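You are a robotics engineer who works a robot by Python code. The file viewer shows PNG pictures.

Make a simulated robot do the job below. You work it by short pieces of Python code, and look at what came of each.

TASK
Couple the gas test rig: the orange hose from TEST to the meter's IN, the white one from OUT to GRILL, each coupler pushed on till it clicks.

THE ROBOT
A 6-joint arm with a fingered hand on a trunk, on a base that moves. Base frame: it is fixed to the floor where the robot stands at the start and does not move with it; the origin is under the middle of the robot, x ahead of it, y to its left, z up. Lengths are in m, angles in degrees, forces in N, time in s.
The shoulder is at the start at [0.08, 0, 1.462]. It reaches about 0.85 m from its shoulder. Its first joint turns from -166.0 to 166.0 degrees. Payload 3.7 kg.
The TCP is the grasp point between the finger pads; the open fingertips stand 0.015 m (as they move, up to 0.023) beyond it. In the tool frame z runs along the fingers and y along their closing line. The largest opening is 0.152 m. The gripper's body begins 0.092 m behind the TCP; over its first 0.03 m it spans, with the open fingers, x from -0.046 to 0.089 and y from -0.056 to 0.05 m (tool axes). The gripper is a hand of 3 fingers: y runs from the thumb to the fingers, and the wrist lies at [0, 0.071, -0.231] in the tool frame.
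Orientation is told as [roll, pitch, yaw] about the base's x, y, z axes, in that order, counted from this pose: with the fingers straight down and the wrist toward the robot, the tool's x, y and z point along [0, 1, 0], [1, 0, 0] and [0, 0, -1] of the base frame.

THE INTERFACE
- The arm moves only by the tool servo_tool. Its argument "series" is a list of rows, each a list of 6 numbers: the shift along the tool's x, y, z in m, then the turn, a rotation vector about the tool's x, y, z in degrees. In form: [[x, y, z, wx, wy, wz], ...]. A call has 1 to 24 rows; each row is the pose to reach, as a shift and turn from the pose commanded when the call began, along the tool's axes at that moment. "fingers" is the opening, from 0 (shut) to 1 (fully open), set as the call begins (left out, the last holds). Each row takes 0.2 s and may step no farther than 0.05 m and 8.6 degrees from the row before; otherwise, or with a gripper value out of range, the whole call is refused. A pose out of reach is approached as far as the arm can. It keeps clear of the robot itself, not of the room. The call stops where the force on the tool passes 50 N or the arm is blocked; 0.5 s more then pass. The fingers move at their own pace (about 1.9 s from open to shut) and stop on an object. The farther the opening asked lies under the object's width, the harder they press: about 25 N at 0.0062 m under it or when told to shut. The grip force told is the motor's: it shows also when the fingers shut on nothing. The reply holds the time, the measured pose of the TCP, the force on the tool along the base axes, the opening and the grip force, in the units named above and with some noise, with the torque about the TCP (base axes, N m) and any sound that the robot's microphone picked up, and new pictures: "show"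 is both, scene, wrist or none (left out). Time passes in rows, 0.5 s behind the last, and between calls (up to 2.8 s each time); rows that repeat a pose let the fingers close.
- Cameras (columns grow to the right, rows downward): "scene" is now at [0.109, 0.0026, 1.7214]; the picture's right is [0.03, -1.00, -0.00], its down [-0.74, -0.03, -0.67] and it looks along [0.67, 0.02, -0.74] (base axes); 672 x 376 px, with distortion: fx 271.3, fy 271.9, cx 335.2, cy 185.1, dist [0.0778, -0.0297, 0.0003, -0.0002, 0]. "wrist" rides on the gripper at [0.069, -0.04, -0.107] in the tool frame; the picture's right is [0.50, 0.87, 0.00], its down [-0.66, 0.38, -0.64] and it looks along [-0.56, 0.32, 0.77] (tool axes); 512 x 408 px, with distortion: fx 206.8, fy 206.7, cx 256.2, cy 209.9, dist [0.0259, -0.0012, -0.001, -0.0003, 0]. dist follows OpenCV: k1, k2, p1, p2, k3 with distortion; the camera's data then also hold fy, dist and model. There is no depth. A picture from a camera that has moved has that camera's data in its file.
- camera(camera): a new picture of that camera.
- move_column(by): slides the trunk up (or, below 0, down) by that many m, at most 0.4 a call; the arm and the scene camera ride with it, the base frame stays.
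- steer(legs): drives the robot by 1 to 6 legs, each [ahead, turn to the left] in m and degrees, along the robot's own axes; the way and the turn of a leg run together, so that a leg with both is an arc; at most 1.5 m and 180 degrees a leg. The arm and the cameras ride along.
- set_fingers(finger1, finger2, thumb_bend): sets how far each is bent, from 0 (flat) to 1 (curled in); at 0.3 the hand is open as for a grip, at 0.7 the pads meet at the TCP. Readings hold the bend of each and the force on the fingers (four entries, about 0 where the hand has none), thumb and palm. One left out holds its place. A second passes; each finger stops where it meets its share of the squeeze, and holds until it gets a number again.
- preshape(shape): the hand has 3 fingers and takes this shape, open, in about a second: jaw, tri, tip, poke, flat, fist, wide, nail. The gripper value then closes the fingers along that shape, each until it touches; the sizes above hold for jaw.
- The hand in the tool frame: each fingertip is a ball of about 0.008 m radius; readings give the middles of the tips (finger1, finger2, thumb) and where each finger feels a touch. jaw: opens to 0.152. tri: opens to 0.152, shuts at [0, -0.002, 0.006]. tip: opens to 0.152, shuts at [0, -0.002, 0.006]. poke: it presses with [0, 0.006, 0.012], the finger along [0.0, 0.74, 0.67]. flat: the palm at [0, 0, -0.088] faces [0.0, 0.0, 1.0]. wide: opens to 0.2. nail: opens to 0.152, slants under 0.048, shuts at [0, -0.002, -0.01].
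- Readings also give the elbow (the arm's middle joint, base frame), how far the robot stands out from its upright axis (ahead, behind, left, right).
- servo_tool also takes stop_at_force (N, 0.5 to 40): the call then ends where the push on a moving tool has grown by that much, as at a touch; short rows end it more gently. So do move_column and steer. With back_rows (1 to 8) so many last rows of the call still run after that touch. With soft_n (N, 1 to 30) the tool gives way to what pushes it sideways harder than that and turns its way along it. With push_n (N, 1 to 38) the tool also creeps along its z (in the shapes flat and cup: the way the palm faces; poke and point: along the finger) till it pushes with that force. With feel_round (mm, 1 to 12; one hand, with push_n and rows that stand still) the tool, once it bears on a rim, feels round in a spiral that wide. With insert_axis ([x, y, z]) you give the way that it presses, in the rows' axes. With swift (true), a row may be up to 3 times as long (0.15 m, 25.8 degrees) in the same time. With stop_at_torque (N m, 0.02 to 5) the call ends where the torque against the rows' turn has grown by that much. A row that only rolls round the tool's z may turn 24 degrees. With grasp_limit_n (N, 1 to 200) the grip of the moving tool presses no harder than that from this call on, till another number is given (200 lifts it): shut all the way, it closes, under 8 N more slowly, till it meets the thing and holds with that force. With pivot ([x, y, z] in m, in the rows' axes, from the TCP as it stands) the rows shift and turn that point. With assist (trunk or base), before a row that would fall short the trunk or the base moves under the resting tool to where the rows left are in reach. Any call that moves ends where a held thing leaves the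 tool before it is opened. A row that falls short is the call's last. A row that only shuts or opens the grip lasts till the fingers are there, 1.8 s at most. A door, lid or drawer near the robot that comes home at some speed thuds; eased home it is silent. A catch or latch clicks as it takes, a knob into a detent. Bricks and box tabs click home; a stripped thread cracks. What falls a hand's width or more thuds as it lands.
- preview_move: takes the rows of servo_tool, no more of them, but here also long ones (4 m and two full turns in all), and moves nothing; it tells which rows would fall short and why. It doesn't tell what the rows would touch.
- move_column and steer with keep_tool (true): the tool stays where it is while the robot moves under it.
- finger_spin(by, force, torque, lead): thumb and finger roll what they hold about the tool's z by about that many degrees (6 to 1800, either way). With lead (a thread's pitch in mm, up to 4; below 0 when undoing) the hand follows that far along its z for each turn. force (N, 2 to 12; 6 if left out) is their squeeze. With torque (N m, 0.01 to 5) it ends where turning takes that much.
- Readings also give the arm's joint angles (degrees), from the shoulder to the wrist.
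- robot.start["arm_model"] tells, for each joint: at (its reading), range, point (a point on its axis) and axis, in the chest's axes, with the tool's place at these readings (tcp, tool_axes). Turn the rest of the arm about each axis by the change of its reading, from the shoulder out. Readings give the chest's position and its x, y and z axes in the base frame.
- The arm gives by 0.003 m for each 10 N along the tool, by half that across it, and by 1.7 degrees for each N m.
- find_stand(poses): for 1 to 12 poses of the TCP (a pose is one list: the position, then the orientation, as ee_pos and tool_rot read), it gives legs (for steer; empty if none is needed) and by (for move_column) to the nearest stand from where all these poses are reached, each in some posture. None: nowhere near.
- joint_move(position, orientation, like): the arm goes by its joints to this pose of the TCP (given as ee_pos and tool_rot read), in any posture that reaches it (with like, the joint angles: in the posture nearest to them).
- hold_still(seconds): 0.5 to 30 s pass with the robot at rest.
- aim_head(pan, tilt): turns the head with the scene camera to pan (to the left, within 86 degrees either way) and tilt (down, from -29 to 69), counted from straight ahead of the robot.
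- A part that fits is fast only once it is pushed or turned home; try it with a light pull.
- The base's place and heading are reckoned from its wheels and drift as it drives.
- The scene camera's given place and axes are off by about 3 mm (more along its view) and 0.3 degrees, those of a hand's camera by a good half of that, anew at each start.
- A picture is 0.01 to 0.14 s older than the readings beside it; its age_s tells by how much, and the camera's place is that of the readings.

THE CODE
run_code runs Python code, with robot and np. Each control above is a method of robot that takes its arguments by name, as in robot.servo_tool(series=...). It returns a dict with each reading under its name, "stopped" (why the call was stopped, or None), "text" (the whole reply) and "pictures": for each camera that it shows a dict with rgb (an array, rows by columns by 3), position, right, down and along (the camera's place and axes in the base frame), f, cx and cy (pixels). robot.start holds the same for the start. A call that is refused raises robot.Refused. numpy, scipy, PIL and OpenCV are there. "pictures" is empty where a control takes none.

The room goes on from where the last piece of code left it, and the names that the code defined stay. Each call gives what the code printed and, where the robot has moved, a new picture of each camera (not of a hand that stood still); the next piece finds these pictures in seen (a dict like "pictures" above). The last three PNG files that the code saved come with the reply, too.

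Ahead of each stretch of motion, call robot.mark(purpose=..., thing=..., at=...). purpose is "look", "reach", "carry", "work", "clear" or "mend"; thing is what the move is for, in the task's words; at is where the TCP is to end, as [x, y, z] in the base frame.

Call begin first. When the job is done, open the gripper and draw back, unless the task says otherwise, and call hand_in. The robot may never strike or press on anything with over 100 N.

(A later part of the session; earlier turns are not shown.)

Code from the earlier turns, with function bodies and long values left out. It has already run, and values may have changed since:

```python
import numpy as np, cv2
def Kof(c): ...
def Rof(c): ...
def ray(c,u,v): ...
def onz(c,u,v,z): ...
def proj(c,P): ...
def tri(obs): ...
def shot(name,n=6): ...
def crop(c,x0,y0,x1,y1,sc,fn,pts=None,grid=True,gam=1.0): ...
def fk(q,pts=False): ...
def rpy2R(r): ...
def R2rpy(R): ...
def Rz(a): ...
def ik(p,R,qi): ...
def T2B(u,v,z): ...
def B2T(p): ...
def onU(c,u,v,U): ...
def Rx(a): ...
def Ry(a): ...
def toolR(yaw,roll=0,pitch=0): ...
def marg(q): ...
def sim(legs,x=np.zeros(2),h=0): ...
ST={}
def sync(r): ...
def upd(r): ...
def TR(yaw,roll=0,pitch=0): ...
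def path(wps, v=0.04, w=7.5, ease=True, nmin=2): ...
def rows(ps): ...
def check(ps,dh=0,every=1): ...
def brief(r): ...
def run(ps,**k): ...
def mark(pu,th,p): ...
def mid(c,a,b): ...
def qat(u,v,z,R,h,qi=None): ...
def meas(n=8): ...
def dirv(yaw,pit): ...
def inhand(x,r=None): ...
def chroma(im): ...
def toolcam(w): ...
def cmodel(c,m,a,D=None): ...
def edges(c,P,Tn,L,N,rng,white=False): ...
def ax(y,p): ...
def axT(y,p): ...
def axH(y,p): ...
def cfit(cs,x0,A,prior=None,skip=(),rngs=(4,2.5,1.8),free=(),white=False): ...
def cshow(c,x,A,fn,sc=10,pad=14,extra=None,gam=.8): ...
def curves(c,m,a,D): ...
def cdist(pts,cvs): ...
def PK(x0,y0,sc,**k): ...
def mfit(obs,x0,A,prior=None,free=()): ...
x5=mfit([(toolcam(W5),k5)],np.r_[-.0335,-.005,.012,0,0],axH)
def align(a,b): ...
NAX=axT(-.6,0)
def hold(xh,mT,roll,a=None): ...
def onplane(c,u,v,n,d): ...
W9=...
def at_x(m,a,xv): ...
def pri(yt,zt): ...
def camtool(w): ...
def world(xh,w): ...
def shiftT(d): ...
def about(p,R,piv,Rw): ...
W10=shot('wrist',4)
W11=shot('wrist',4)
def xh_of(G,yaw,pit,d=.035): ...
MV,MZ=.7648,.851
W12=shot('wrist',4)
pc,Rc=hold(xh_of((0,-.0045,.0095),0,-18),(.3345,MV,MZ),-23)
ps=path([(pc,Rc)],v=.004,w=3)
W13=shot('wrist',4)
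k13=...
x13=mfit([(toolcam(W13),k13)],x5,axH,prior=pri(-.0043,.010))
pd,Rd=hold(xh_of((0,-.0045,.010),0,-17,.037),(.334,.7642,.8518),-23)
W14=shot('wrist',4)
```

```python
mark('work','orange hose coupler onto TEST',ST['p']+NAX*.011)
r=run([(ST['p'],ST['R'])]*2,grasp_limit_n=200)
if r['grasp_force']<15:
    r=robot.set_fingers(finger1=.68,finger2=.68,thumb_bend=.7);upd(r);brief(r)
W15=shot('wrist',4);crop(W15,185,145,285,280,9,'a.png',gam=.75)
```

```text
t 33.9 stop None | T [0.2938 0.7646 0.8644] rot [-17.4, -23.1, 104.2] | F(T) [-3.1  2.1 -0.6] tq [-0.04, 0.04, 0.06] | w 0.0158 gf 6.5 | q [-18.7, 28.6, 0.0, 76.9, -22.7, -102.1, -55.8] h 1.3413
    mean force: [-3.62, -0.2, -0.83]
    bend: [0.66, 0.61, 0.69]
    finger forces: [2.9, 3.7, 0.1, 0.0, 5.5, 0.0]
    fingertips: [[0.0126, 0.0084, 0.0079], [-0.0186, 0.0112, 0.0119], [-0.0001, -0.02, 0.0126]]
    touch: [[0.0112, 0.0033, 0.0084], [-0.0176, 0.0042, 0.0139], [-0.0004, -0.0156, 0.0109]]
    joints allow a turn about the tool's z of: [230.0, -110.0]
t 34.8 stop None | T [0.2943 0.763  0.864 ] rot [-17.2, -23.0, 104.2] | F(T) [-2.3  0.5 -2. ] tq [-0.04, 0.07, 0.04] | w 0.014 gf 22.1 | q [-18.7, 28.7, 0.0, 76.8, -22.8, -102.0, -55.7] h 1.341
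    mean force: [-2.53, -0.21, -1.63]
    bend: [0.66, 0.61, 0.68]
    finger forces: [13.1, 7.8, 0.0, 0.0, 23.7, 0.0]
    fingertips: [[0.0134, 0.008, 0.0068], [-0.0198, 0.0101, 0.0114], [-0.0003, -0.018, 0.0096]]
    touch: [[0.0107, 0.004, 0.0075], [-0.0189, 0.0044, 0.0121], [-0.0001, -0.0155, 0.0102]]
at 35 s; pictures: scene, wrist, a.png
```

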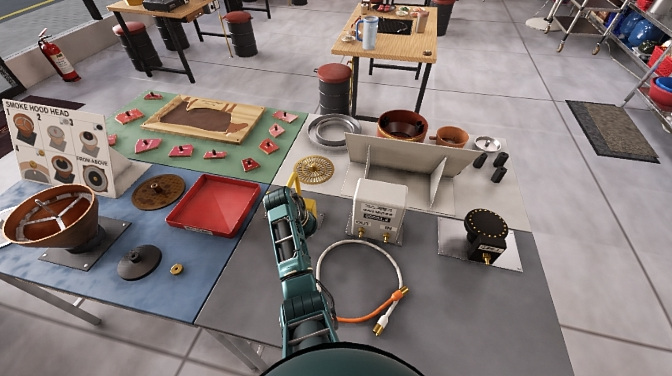

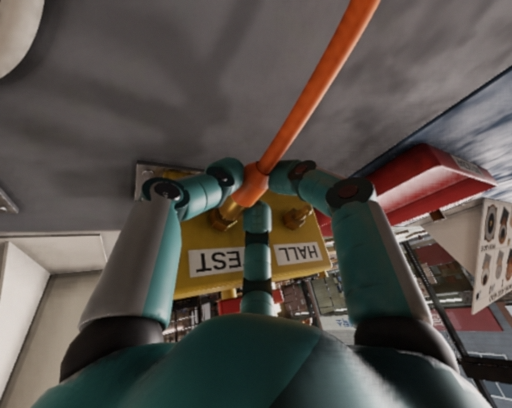

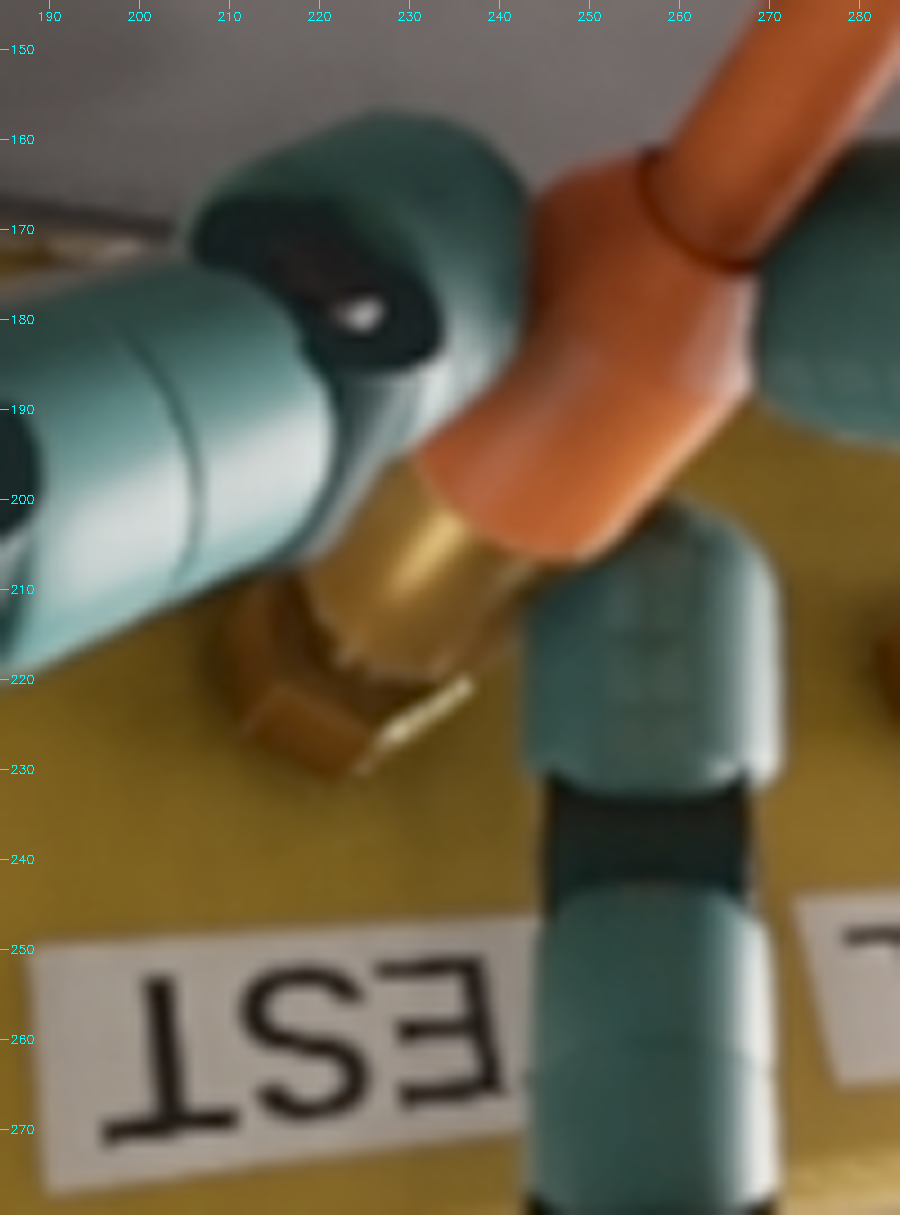

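```python
p0=ST['p']+ST['R']@np.array([0,-.0012,.0015])
ps=[(p0+NAX*.003*k,ST['R']) for k in range(1,8)]
mark('work','orange hose coupler onto TEST',p0+NAX*.012)
r=run(ps,stop_at_force=22)
W16=shot('wrist',4);crop(W16,185,145,285,280,9,'a.png',gam=.75)
```

```text
t 36.9 stop stopped in row 7: the force on the tool changed by as much as was asked; the commanded pose now lies on the row's line, as far along as the tool got | T [0.301  0.7624 0.8624] rot [-16.5, -23.0, 104.5] | F(T) [-8.2  0.3  2.6] tq [-0.01, 0.1, 0.15] | w 0.0143 gf 24.8 | q [-17.9, 30.3, 0.0, 73.6, -22.2, -100.7, -56.6] h 1.3409
    bend: [0.65, 0.61, 0.68]
    finger forces: [13.7, 12.1, 0.1, 0.0, 24.8, 0.0]
    fingertips: [[0.0141, 0.0079, 0.0072], [-0.0198, 0.0101, 0.0114], [0.0, -0.0184, 0.0087]]
    touch: [[0.012, 0.0046, 0.0081], [-0.0186, 0.0062, 0.0119], [0.0006, -0.013, 0.0095]]
    joints allow a turn about the tool's z of: [240.0, -110.0]
    stopped in row 7: the force on the tool changed by as much as was asked; the commanded pose now lies on the row's line, as far along as the tool got
at 37 s; pictures: scene, wrist, a.png
```

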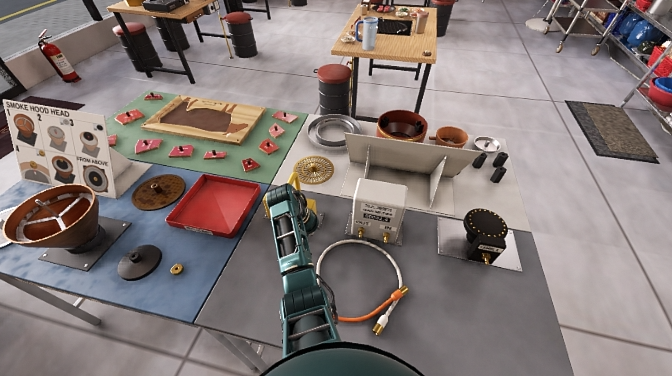

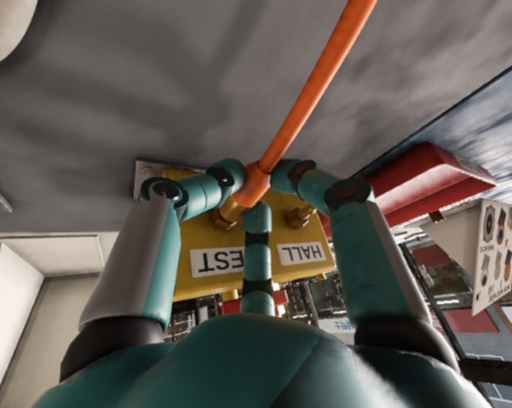

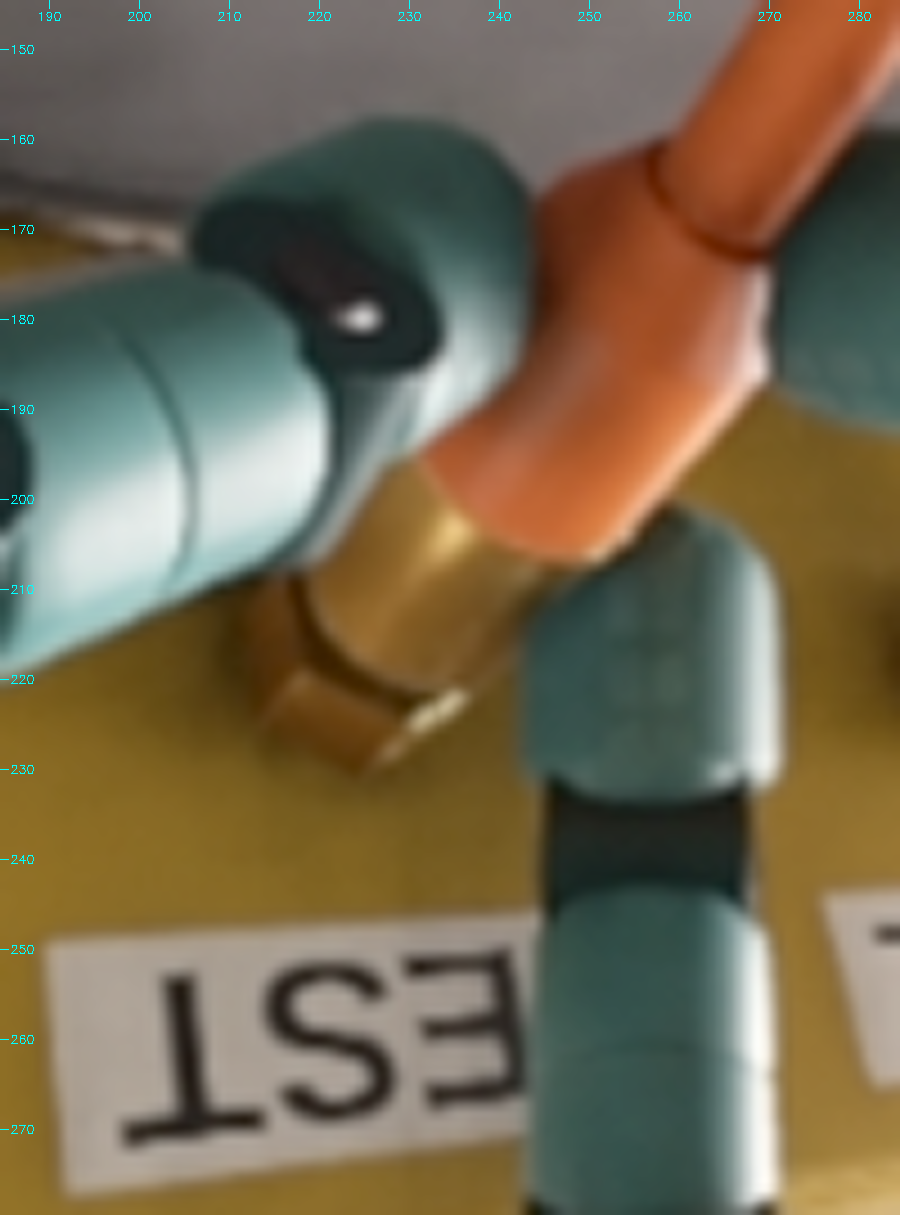

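```python
print(r['text'])
k16=PK(185,145,9,m=[(303,590),(325,635),(370,672),(425,692)],j=[(420,455),(450,500),(500,540),(560,562),(605,555)],r=[(660,150),(655,185),(700,235),(760,253)],b=[(755,392),(690,460),(630,530)],s=[(385,470),(330,545)])
x16=mfit([(toolcam(W16),k16)],x13+[0,0,.008,0,-15],axH);print(world(x16,W16))
x16=mfit([(toolcam(W16),k16)],x16,axH,prior=pri(-.0035,.010));print(world(x16,W16))
print(B2T(onplane(W16,229.7,225.5,NAX,NAX@T2B(.3435,.764,.85))),B2T(onplane(W16,218.3,220,NAX,NAX@T2B(.3435,.764,.85))))
```

```text
time: 36.9
ee_pos: [0.7528, 0.5662, 0.8624]
tool_rot: [-16.5, -23.0, 104.5]
wrist_force: [-8.0, -1.8, 2.6]
wrist_torque: [-0.01, 0.1, 0.15]
grip_width: 0.0143
grasp_force: 24.8
shape: fingers
bend: [0.65, 0.61, 0.68]
finger forces: [13.7, 12.1, 0.1, 0.0, 24.8, 0.0]
fingertips: [[0.0141, 0.0079, 0.0072], [-0.0198, 0.0101, 0.0114], [0.0, -0.0184, 0.0087]]
touch: [[0.012, 0.0046, 0.0081], [-0.0186, 0.0062, 0.0119], [0.0006, -0.013, 0.0095]]
joint angles: [-17.9, 30.3, 0.0, 73.6, -22.2, -100.7, -56.6]
elbow: [0.5069, 0.3491, 1.0657]
joints allow a turn about the tool's z of: [240.0, -110.0]
trunk travel left (down, up): [-0.702, 0.138]
robot x, y, heading: [0.288, 0.1741, 26.1]
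stands out: [0.633, 0.268, 0.304, 0.304]
chest position: [0.2853, 0.1728, 1.3409]
chest axes: [[0.8986, 0.4388, 0.0025], [-0.4388, 0.8986, -0.0003], [-0.0024, -0.0008, 1.0]]
head pan, tilt: [2.0, 47.7]
stopped in row 7: the force on the tool changed by as much as was asked; the commanded pose now lies on the row's line, as far along as the tool got
mouth [-0.0379 -0.0028  0.0228] yaw 0.4 pitch -7.8 [] rms 0.54
(array([0.3425, 0.7654, 0.8514]), array([-3.4968,  8.1792]))
mouth [-0.0353 -0.0033  0.0206] yaw 1.0 pitch -10.1 [] rms 1.33
(array([0.3394, 0.7644, 0.8524]), array([-2.0046,  6.3186]))
[0.3435 0.7628 0.8628] [0.3434 0.7538 0.8581]
at 37 s; pictures: none, as the robot has not moved
```

```python
ia=[float(v) for v in ST['R'].T@NAX]
mark('work','orange hose coupler onto TEST',ST['p']+NAX*.004)
p0=ST['p']+[0,0,.002]
try:
    r=run([(p0,ST['R'])]*8,push_n=32,insert_axis=ia)
except robot.Refused as e: print('refused',e)
W17=shot('wrist',4);crop(W17,185,145,285,280,9,'a.png',gam=.75)
```

```text
t 38.7 stop None | T [0.3066 0.7627 0.8638] rot [-15.6, -22.6, 104.2] | F(T) [-28.4   2.    4.5] tq [-0.07, 0.38, 0.14] | w 0.0149 gf 27.2 | q [-17.1, 32.9, 0.0, 69.2, -21.9, -99.8, -57.0] h 1.341
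    mean force: [-23.63, -4.36, 3.15]
    bend: [0.65, 0.61, 0.68]
    finger forces: [14.5, 14.4, 0.1, 0.0, 25.4, 0.1]
    fingertips: [[0.0153, 0.0087, 0.0078], [-0.0198, 0.0101, 0.0114], [-0.0004, -0.0174, 0.0087]]
    touch: [[0.0131, 0.0044, 0.0077], [-0.0191, 0.0054, 0.0121], [0.0004, -0.0143, 0.0093]]
    joints allow a turn about the tool's z of: [240.0, -110.0]
    heard: snap
at 39 s; pictures: scene, wrist, a.png
```

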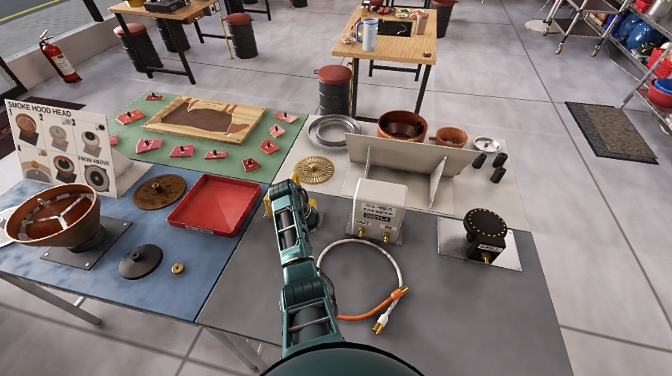

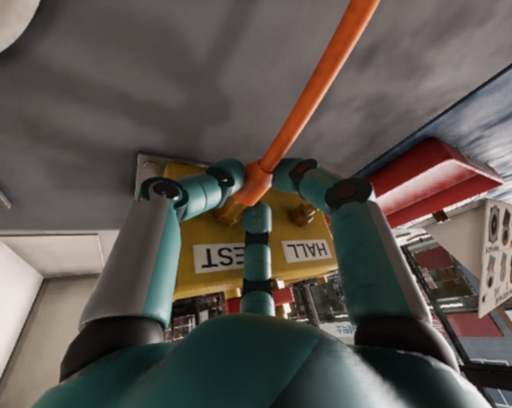

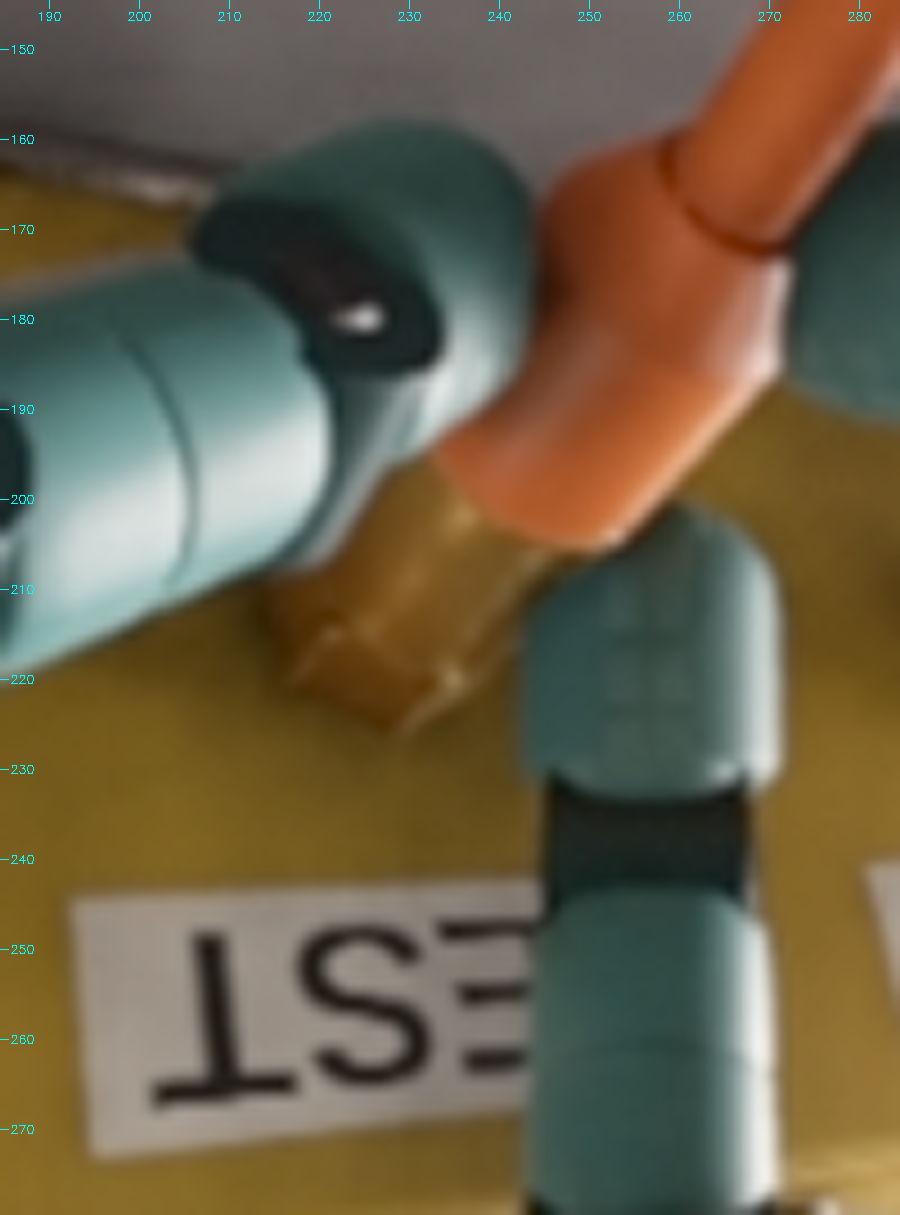

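```python
mark('work','orange hose coupler on TEST, light pull',ST['p']-NAX*.004)
p0=ST['p'].copy()
r=run([(p0-NAX*.004*k,ST['R']) for k in range(1,5)])
```

```text
t 39.8 stop None | T [0.3062 0.7635 0.8655] rot [-16.8, -22.9, 104.1] | F(T) [-6.8  2.7  0.3] tq [-0.03, 0.19, 0.13] | w 0.0143 gf 23.8 | q [-17.7, 30.9, 0.0, 73.1, -22.4, -100.7, -56.3] h 1.34
    bend: [0.65, 0.61, 0.68]
    finger forces: [15.1, 9.7, 0.1, 0.0, 24.1, 0.0]
    fingertips: [[0.0134, 0.008, 0.008], [-0.0202, 0.0107, 0.0114], [-0.0004, -0.0174, 0.0087]]
    touch: [[0.0122, 0.0053, 0.0086], [-0.0197, 0.0064, 0.0123], [0.0002, -0.0141, 0.0086]]
    joints allow a turn about the tool's z of: [240.0, -110.0]
at 40 s; pictures: scene, wrist
```

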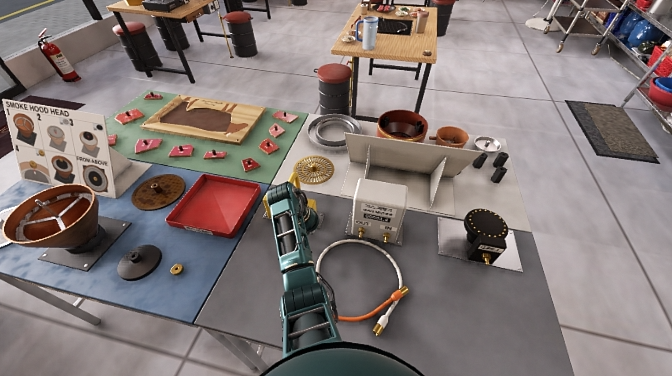

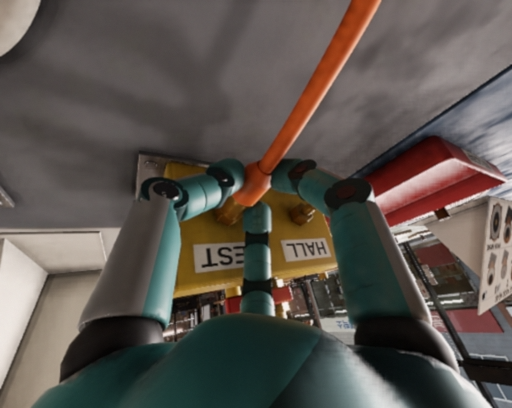

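```python
p0=ST['p'].copy()
r=run([(p0-NAX*.0035*k,ST['R']) for k in range(1,4)])
W18=shot('wrist',4);S18=shot('scene',6);crop(W18,185,145,285,280,7,'a.png',gam=.75);crop(S18,290,200,450,350,7,'b.png',gam=.8)
```

```text
t 40.8 stop None | T [0.3043 0.763  0.8646] rot [-18.0, -22.9, 104.2] | F(T) [8.8 2.1 0.2] tq [-0.03, -0.09, 0.05] | w 0.0141 gf 20.4 | q [-18.3, 29.5, 0.0, 75.4, -23.1, -100.8, -55.4] h 1.3408
    bend: [0.66, 0.6, 0.69]
    finger forces: [12.4, 6.9, 0.0, 0.0, 21.5, 0.0]
    fingertips: [[0.0139, 0.0077, 0.0075], [-0.0203, 0.0127, 0.0104], [-0.0005, -0.0171, 0.0101]]
    touch: [[0.0117, 0.004, 0.0076], [-0.0197, 0.0054, 0.0122], [-0.0005, -0.0143, 0.01]]
    joints allow a turn about the tool's z of: [240.0, -110.0]
at 41 s; pictures: scene, wrist, a.png, b.png
```

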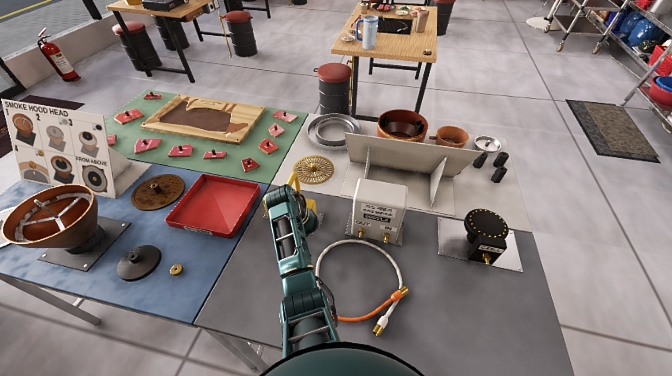

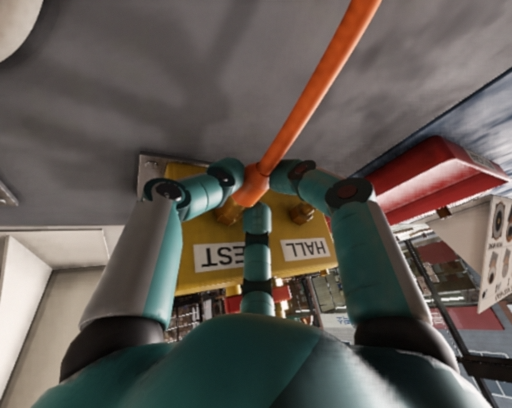

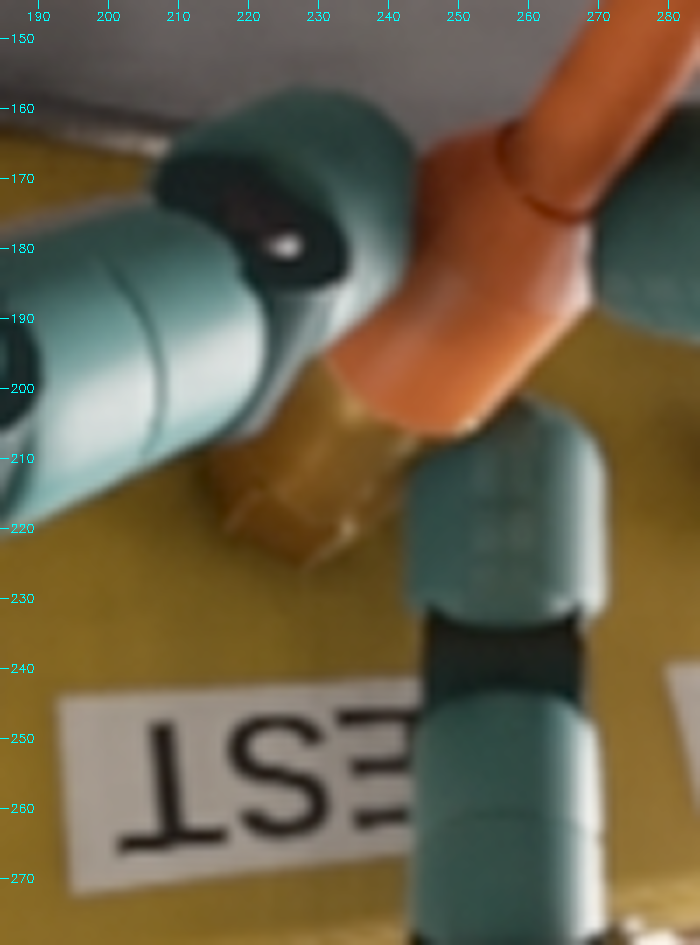

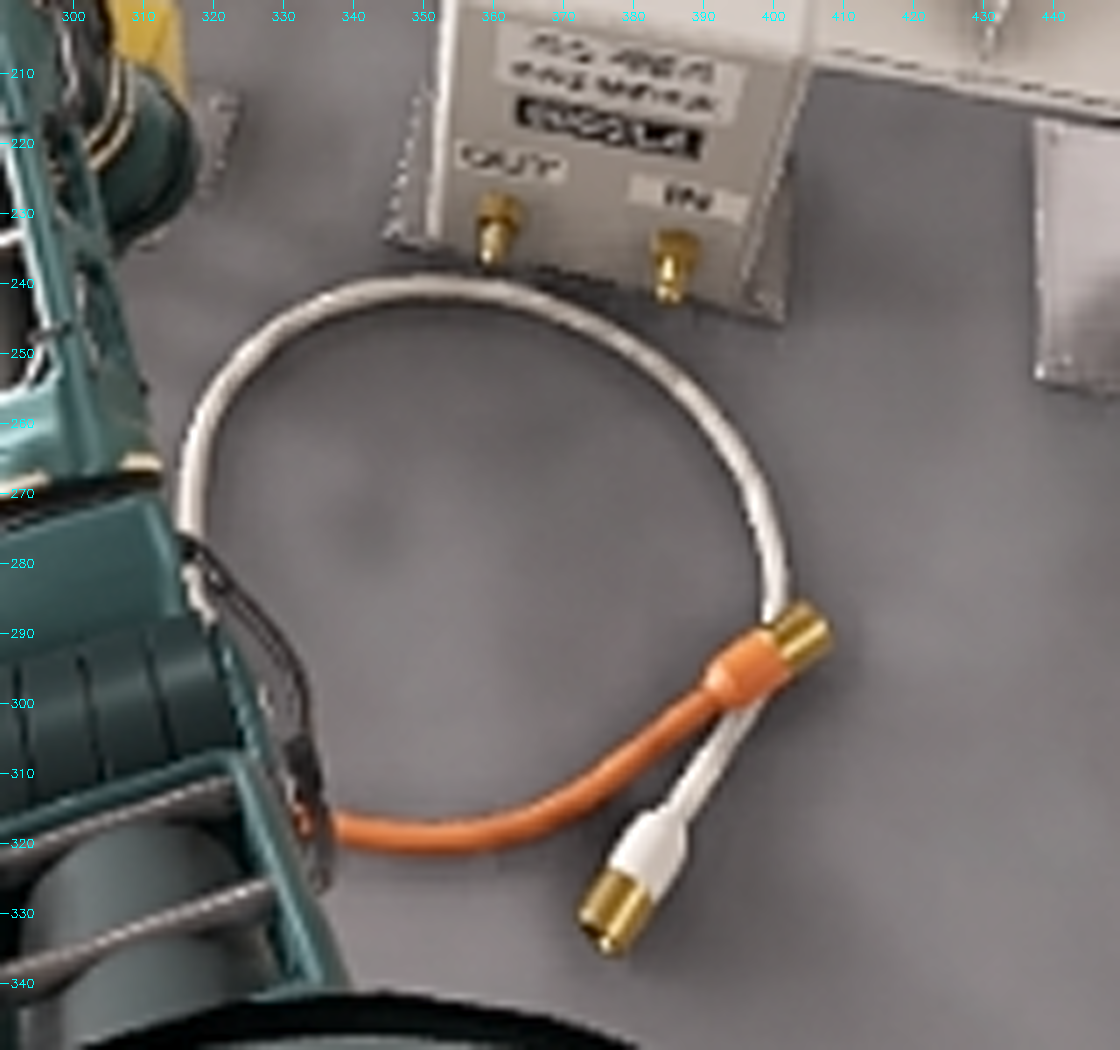

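```python
print('check',B2T(onz(S18,401.3,245.5,.80)),B2T(onz(S18,385.3,241.5,.852)),B2T(onz(S18,344.7,233,.80)))
for n,(u,v,z) in dict(oM=(406.7,288,.822),oJ=(400.5,292,.82),oRr=(391.5,298.5,.817),wM=(375.7,333,.81),wRr=(385.5,316.5,.81),o1=(375,311.5,.806),o2=(355,319.3,.806),o3=(335,317.5,.806),w1=(400,283,.806),w2=(394,303,.806),w3=(388,255.5,.806),w4=(352,240.3,.806),w5=(317,270,.806)).items(): print(n,B2T(onz(S18,u,v,z)))
for h in(1.341,1.40,1.46):
  for pi in(-15,-22):
    for z in(.825,.88):
        q,e=qat(.21,.41,z,TR(40,0,pi),h,[15,20,0,70,-30,-100,-60]);print(h,pi,z,q.round(0),round(e,4))
```

```text
check [0.3549 0.4176 0.8   ] [0.3252 0.4737 0.852 ] [0.3585 0.6084 0.8   ]
oM [0.2084 0.3975 0.822 ]
oJ [0.1938 0.4137 0.82  ]
oRr [0.1712 0.4365 0.817 ]
wM [0.0779 0.4685 0.81  ]
wRr [0.1232 0.4476 0.81  ]
o1 [0.1304 0.4764 0.806 ]
o2 [0.0984 0.5264 0.806 ]
o3 [0.0904 0.5799 0.806 ]
w1 [0.2257 0.4146 0.806 ]
w2 [0.165  0.4275 0.806 ]
w3 [0.3055 0.4571 0.806 ]
w4 [0.3328 0.5784 0.806 ]
w5 [0.2076 0.6638 0.806 ]
1.341 -15 0.825 [  14.   15.    0.   86.  -41. -115.  -53.] 0.015
1.341 -15 0.88 [  15.   13.    0.   99.  -45. -115.  -61.] 0.0429
1.341 -22 0.825 [  11.   13.    0.   88.  -45. -115.  -47.] 0.0062
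1.341 -22 0.88 [  12.   11.    0.  101.  -48. -115.  -56.] 0.0319
1.4 -15 0.825 [  14.   17.    0.   72.  -38. -110.  -44.] 0.0
1.4 -15 0.88 [  14.   16.    0.   85.  -41. -115.  -52.] 0.0128
1.4 -22 0.825 [  11.   14.    0.   75.  -41. -108.  -38.] 0.0
1.4 -22 0.88 [  11.   13.    0.   88.  -45. -115.  -47.] 0.0042
1.46 -15 0.825 [ 14.  21.   0.  53. -36. -97. -34.] 0.0
1.46 -15 0.88 [  14.   18.    0.   71.  -38. -109.  -43.] 0.0
1.46 -22 0.825 [ 11.  18.   0.  56. -39. -96. -27.] 0.0
1.46 -22 0.88 [  11.   15.    0.   73.  -41. -107.  -37.] 0.0
at 41 s; pictures: none, as the robot has not moved
```

```python
R=ST['R'];p0=ST['p']+NAX*.003+R@np.array([0,.004,0])
p1=p0+R@np.array([.004,0,-.03])
mark('clear','orange hose coupler on TEST',p1+[0,0,.11])
r=run([(ST['p']+NAX*.003+R@np.array([0,.002,0]),R),(p0,R),(p0,R)]+[(p0+(p1-p0)*k,R) for k in(.25,.7,1)],fingers=.40)
r=robot.move_column(by=.11);sync(r);brief(r)
W19=shot('wrist',4);S19=shot('scene',6);crop(S19,260,200,450,376,6,'b.png',gam=.8)
```

```text
t 42.4 stop None | T [0.2886 0.7542 0.8906] rot [-17.4, -22.8, 104.0] | F(T) [-0.4 -0.9  0.2] tq [0.01, 0.01, 0.0] | w 0.0613 gf 0.0 | q [-18.1, 27.8, 0.0, 84.0, -23.6, -107.7, -58.7] h 1.3407
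    bend: [0.54, 0.54, 0.54]
    finger forces: [0.1, 0.1, 0.0, 0.0, 0.0, 0.1]
    fingertips: [[0.0338, 0.0182, 0.0058], [-0.0339, 0.0199, 0.0057], [-0.0007, -0.0393, 0.0052]]
    joints allow a turn about the tool's z of: [20.0, -110.0]
t 44.3 stop None | T [0.2887 0.7527 0.9997] rot [-17.3, -22.8, 103.9] | F(T) [0.1 0.2 0.5] tq [-0.02, 0.02, 0.03] | w 0.0613 gf 0.1 | q [-18.1, 27.9, 0.0, 83.9, -23.6, -107.8, -58.8] h 1.4494
    bend: [0.54, 0.54, 0.54]
    finger forces: [0.0, 0.0, 0.0, 0.1, 0.1, 0.0]
    fingertips: [[0.0338, 0.0182, 0.0058], [-0.0339, 0.0199, 0.0057], [-0.0007, -0.0393, 0.0052]]
at 44 s; pictures: scene, wrist, b.png
```

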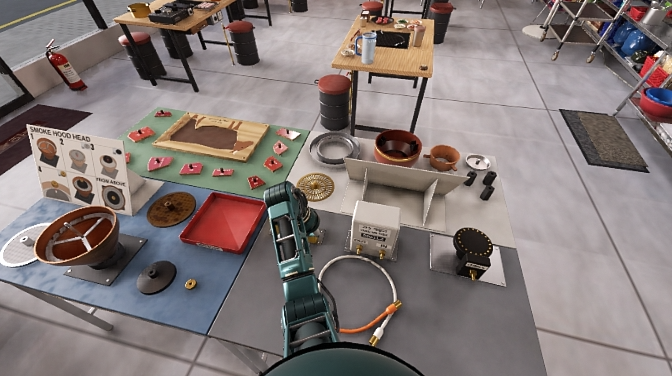

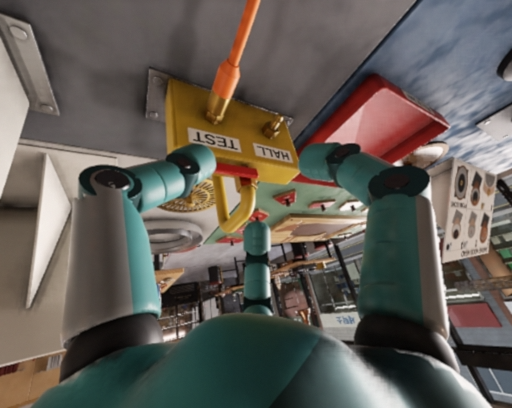

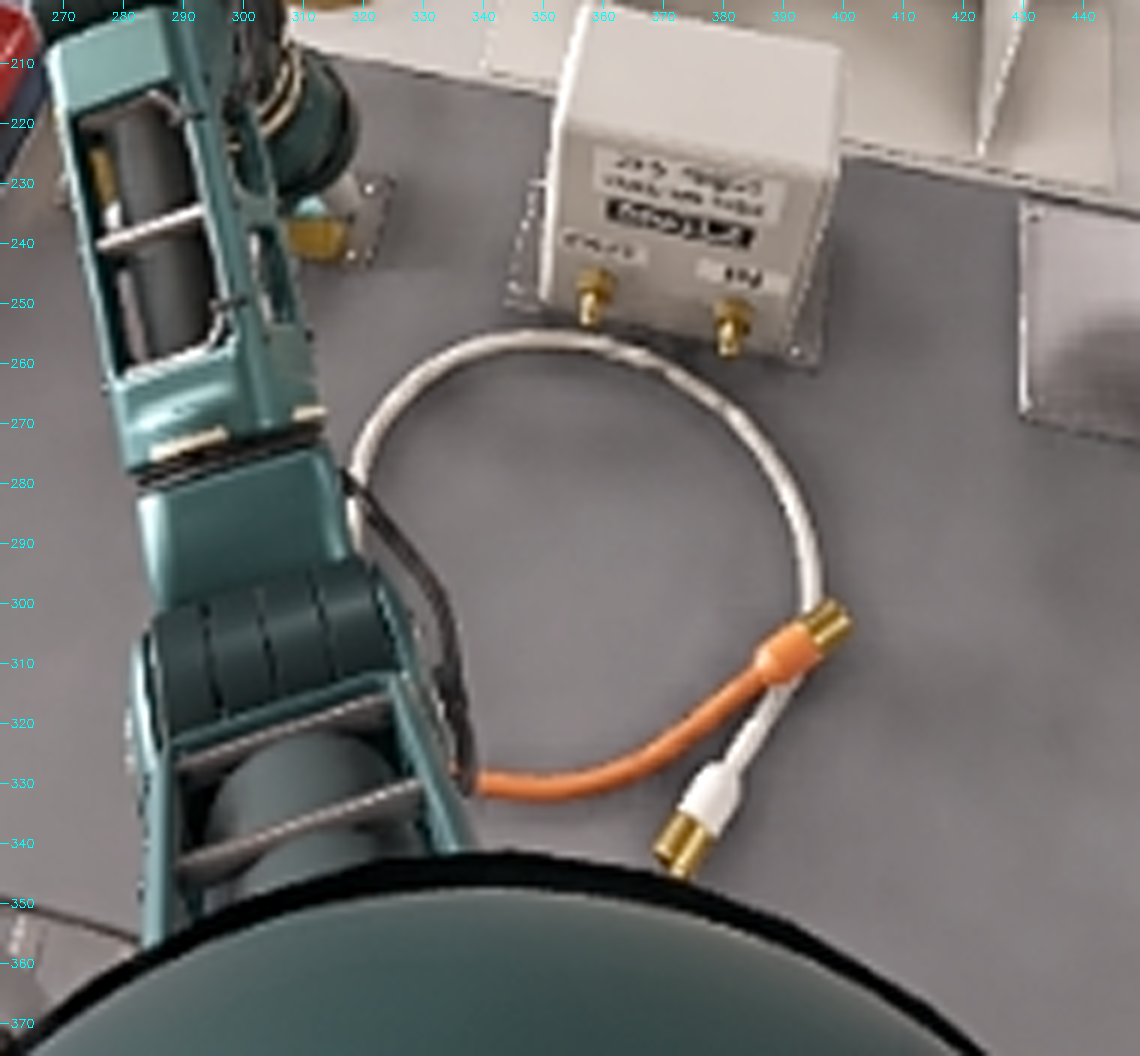

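```python
Rg=TR(43.5,0,-20);G=T2B(.180,.421,.82)
pg=G-Rg@np.array([0,-.009,.008+.055])
ps=path([(T2B(.215,.60,.95),TR(70,-10,-20)),(pg,Rg)],v=.04,w=7);check(ps,every=3)
pv=robot.preview_move(series=rows(ps))['text'];print(pv)
if pv.startswith('every row'):
    mark('reach','orange hose, second coupler',pg)
    r=run(ps)
    W20=shot('wrist',4);S20=shot('scene',4);crop(W20,195,100,315,230,9,'a.png',gam=.75);crop(S20,240,200,450,376,6,'b.png',gam=.8)
```

```text
0 [0.279 0.736 0.995] [ -18.   25.    0.   88.  -25. -110.  -59.] 
3 [0.227 0.634 0.962] [ -14.   13.    0.   99.  -35. -115.  -54.] 
5 [0.205 0.564 0.936] [  -9.    8.    0.   99.  -38. -115.  -50.] ERR 0.0020
6 [0.195 0.529 0.921] [  -5.    7.    0.   97.  -39. -115.  -48.] ERR 0.0015
9 [0.172 0.443 0.879] [   6.    7.    0.   86.  -41. -113.  -41.] 
every row is in reach
fingertips at the last pose, as now bent (base frame): [[0.696, 0.257, 0.862], [0.75, 0.225, 0.885], [0.692, 0.191, 0.874]]
t 46.8 stop None | T [0.1737 0.4442 0.8779] rot [-20.1, -0.1, 58.7] | F(T) [-0.2 -0.1  0.3] tq [-0.02, 0.01, 0.0] | w 0.0613 gf 0.1 | q [5.5, 7.1, 0.0, 86.0, -40.8, -112.3, -40.3] h 1.4495
    bend: [0.54, 0.54, 0.54]
    finger forces: [0.0, 0.1, 0.1, 0.1, 0.0, 0.0]
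    fingertips: [[0.0338, 0.0182, 0.0058], [-0.0339, 0.0199, 0.0057], [-0.0007, -0.0393, 0.0052]]
    joints allow a turn about the tool's z of: [10.0, -130.0]
at 47 s; pictures: scene, wrist, a.png, b.png
```

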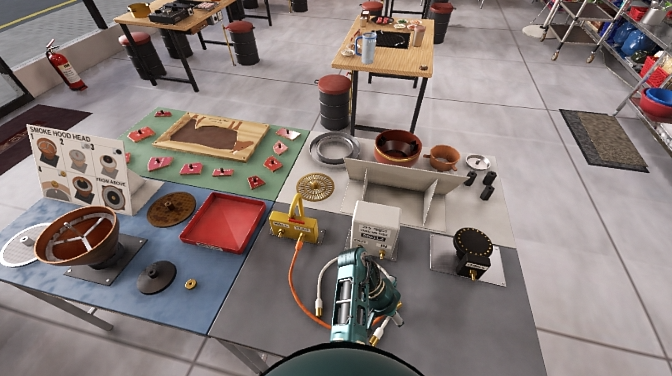

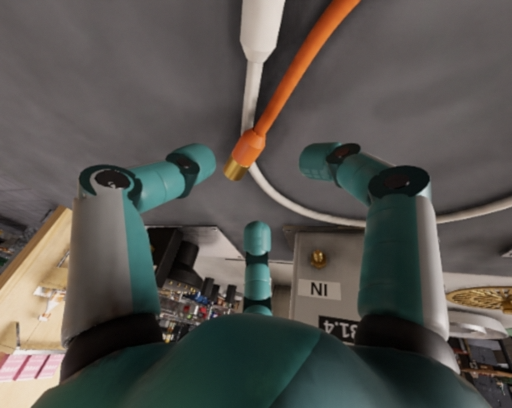

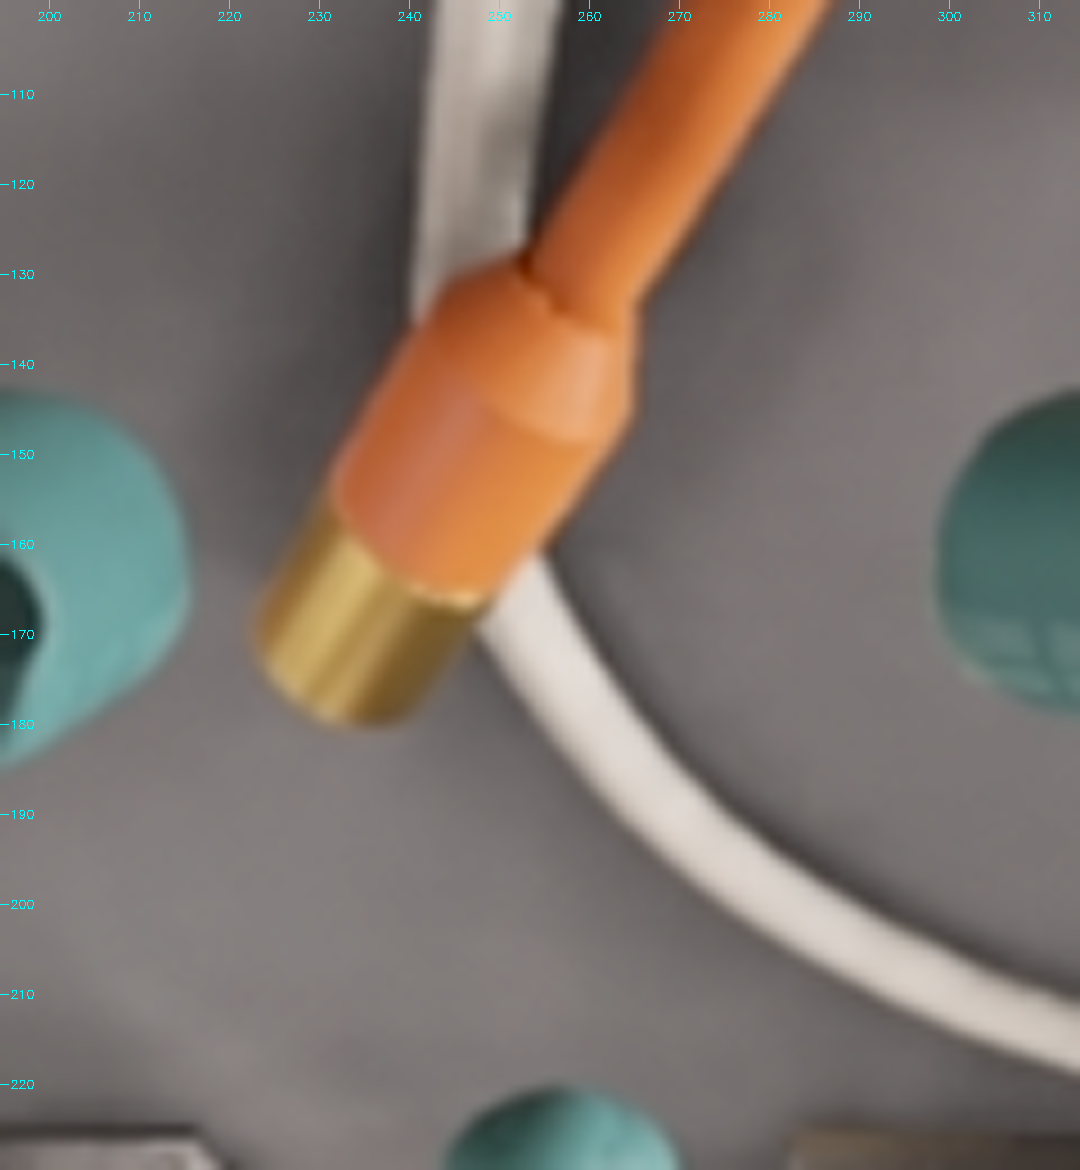

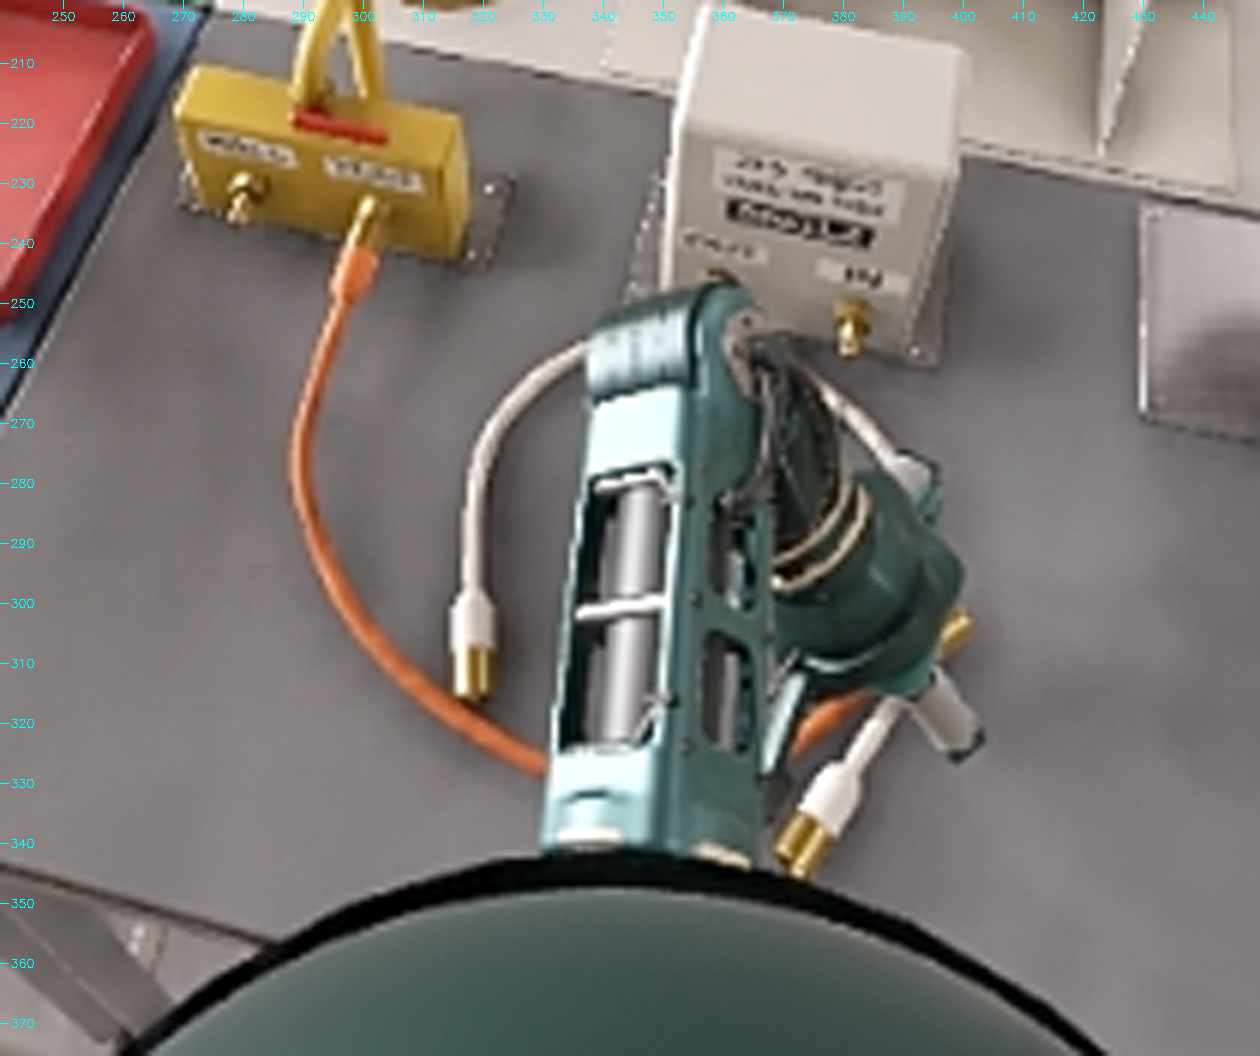

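```python
k20=PK(195,100,9,m=[(252,630),(265,675),(305,710),(355,728),(405,720)],j=[(335,485),(345,530),(385,575),(435,598),(480,603)],c=[(478,380),(500,415),(545,438),(590,442),(625,425)],r=[(525,265),(545,300),(580,322),(620,322)],b=[(420,315),(380,385),(345,450),(620,440),(570,510),(520,570)],s=[(320,510),(290,560),(265,600),(475,630),(445,675),(420,705)])
xo=mfit([(W20,k20)],np.r_[T2B(.204,.3955,.822),-46,5],axT)
xo=mfit([(W20,k20)],xo,axT,prior=lambda m,a:[((m-a*.03)[2]-.8205)*800])
a=axT(*xo[3:5]);print('grip pt',B2T(xo[:3]-a*.035),'rear',B2T(xo[:3]-a*.053))
print('scene',B2T(onz(S19,400,301.5,xo[2]))-[.0045,.002,0],B2T(onz(S19,386.3,311.5,(xo[:3]-a*.053)[2]))-[.0045,.002,0])
for u,v in[(253,75),(249.5,100),(247.5,120),(246.5,130),(253,166),(261,179),(272,192),(290,205)]:
    P=onz(W20,u,v,.8045);d=P-(xo[:3]-a*.035);print(B2T(P),'along %.4f left %.4f'%(d@a,d@np.cross([0,0,1],a)))
crop(W20,285,215,355,305,11,'a.png',gam=.75)
```

```text
mouth [0.2075 0.3986 0.8184] yaw -46.0 pitch 6.7 [] rms 0.37
mouth [0.2033 0.4017 0.8219] yaw -45.2 pitch 3.8 [] rms 0.45
grip pt [0.1787 0.4265 0.8195] rear [0.1661 0.4392 0.8183]
scene [0.2044 0.3961 0.8219] [0.1661 0.4346 0.8183]
[0.1331 0.4426 0.8045] along -0.0445 left -0.0210
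[0.1487 0.4347 0.8045] along -0.0279 left -0.0155
[0.1639 0.4276 0.8045] along -0.0122 left -0.0097
[0.1727 0.4236 0.8045] along -0.0032 left -0.0064
[0.2144 0.4157 0.8045] along 0.0317 left 0.0177
[0.2347 0.4185 0.8045] along 0.0440 left 0.0340
[0.2583 0.4252 0.8045] along 0.0559 left 0.0555
[0.2861 0.4419 0.8045] along 0.0636 left 0.0868
at 47 s; pictures: a.png
```

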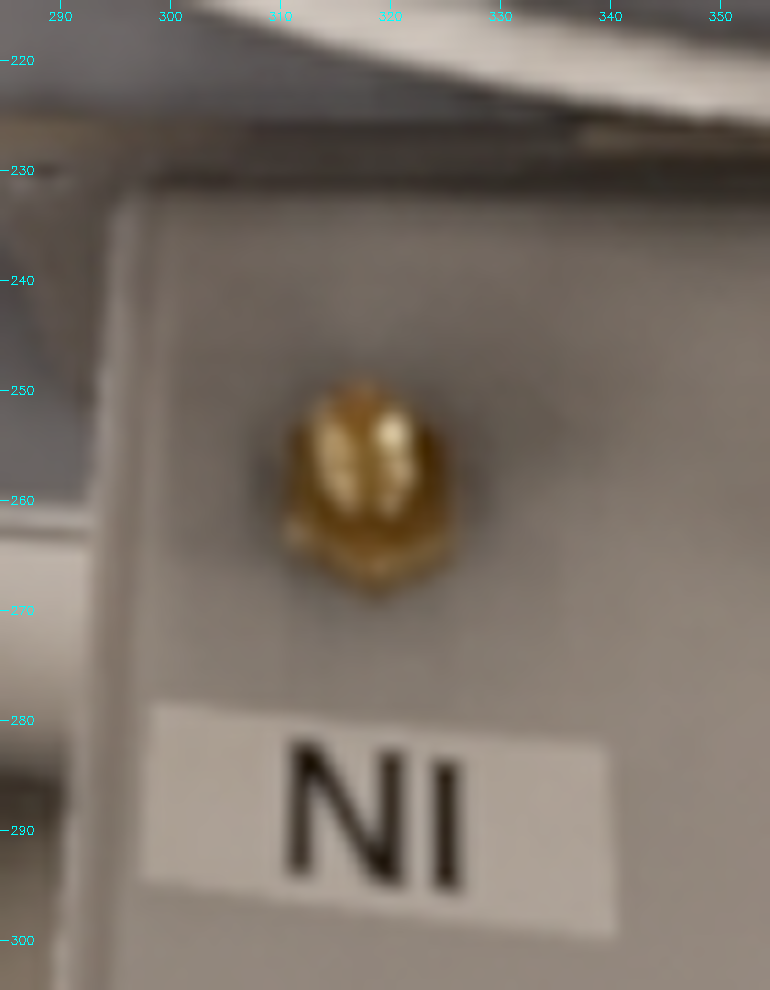

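```python
Rg=TR(44.5,0,-20);G=T2B(.1805,.425,.8185)
g=G-Rg@np.array([0,-.008,.0075])
ST['p'],ST['R']=camtool(W20)
mark('reach','orange hose, second coupler',g)
r=run(path([(g-Rg@np.array([0,0,.022]),Rg)],v=.014),fingers=.31)
W21=shot('wrist',4);crop(W21,195,125,295,235,10,'a.png',gam=.75)
```

```text
t 47.8 stop None | T [0.1801 0.4355 0.8482] rot [-20.2, 0.0, 58.9] | F(T) [-0.1 -0.6  0.3] tq [0.0, 0.0, -0.01] | w 0.0457 gf 0.0 | q [7.0, 8.8, 0.0, 77.2, -39.7, -105.9, -36.8] h 1.4495
    bend: [0.6, 0.59, 0.58]
    finger forces: [0.0, 0.1, 0.1, 0.1, 0.1, 0.0]
    fingertips: [[0.0256, 0.0134, 0.0052], [-0.0253, 0.0151, 0.0039], [-0.0004, -0.0286, 0.0055]]
    joints allow a turn about the tool's z of: [220.0, -120.0]
at 48 s; pictures: scene, wrist, a.png
```

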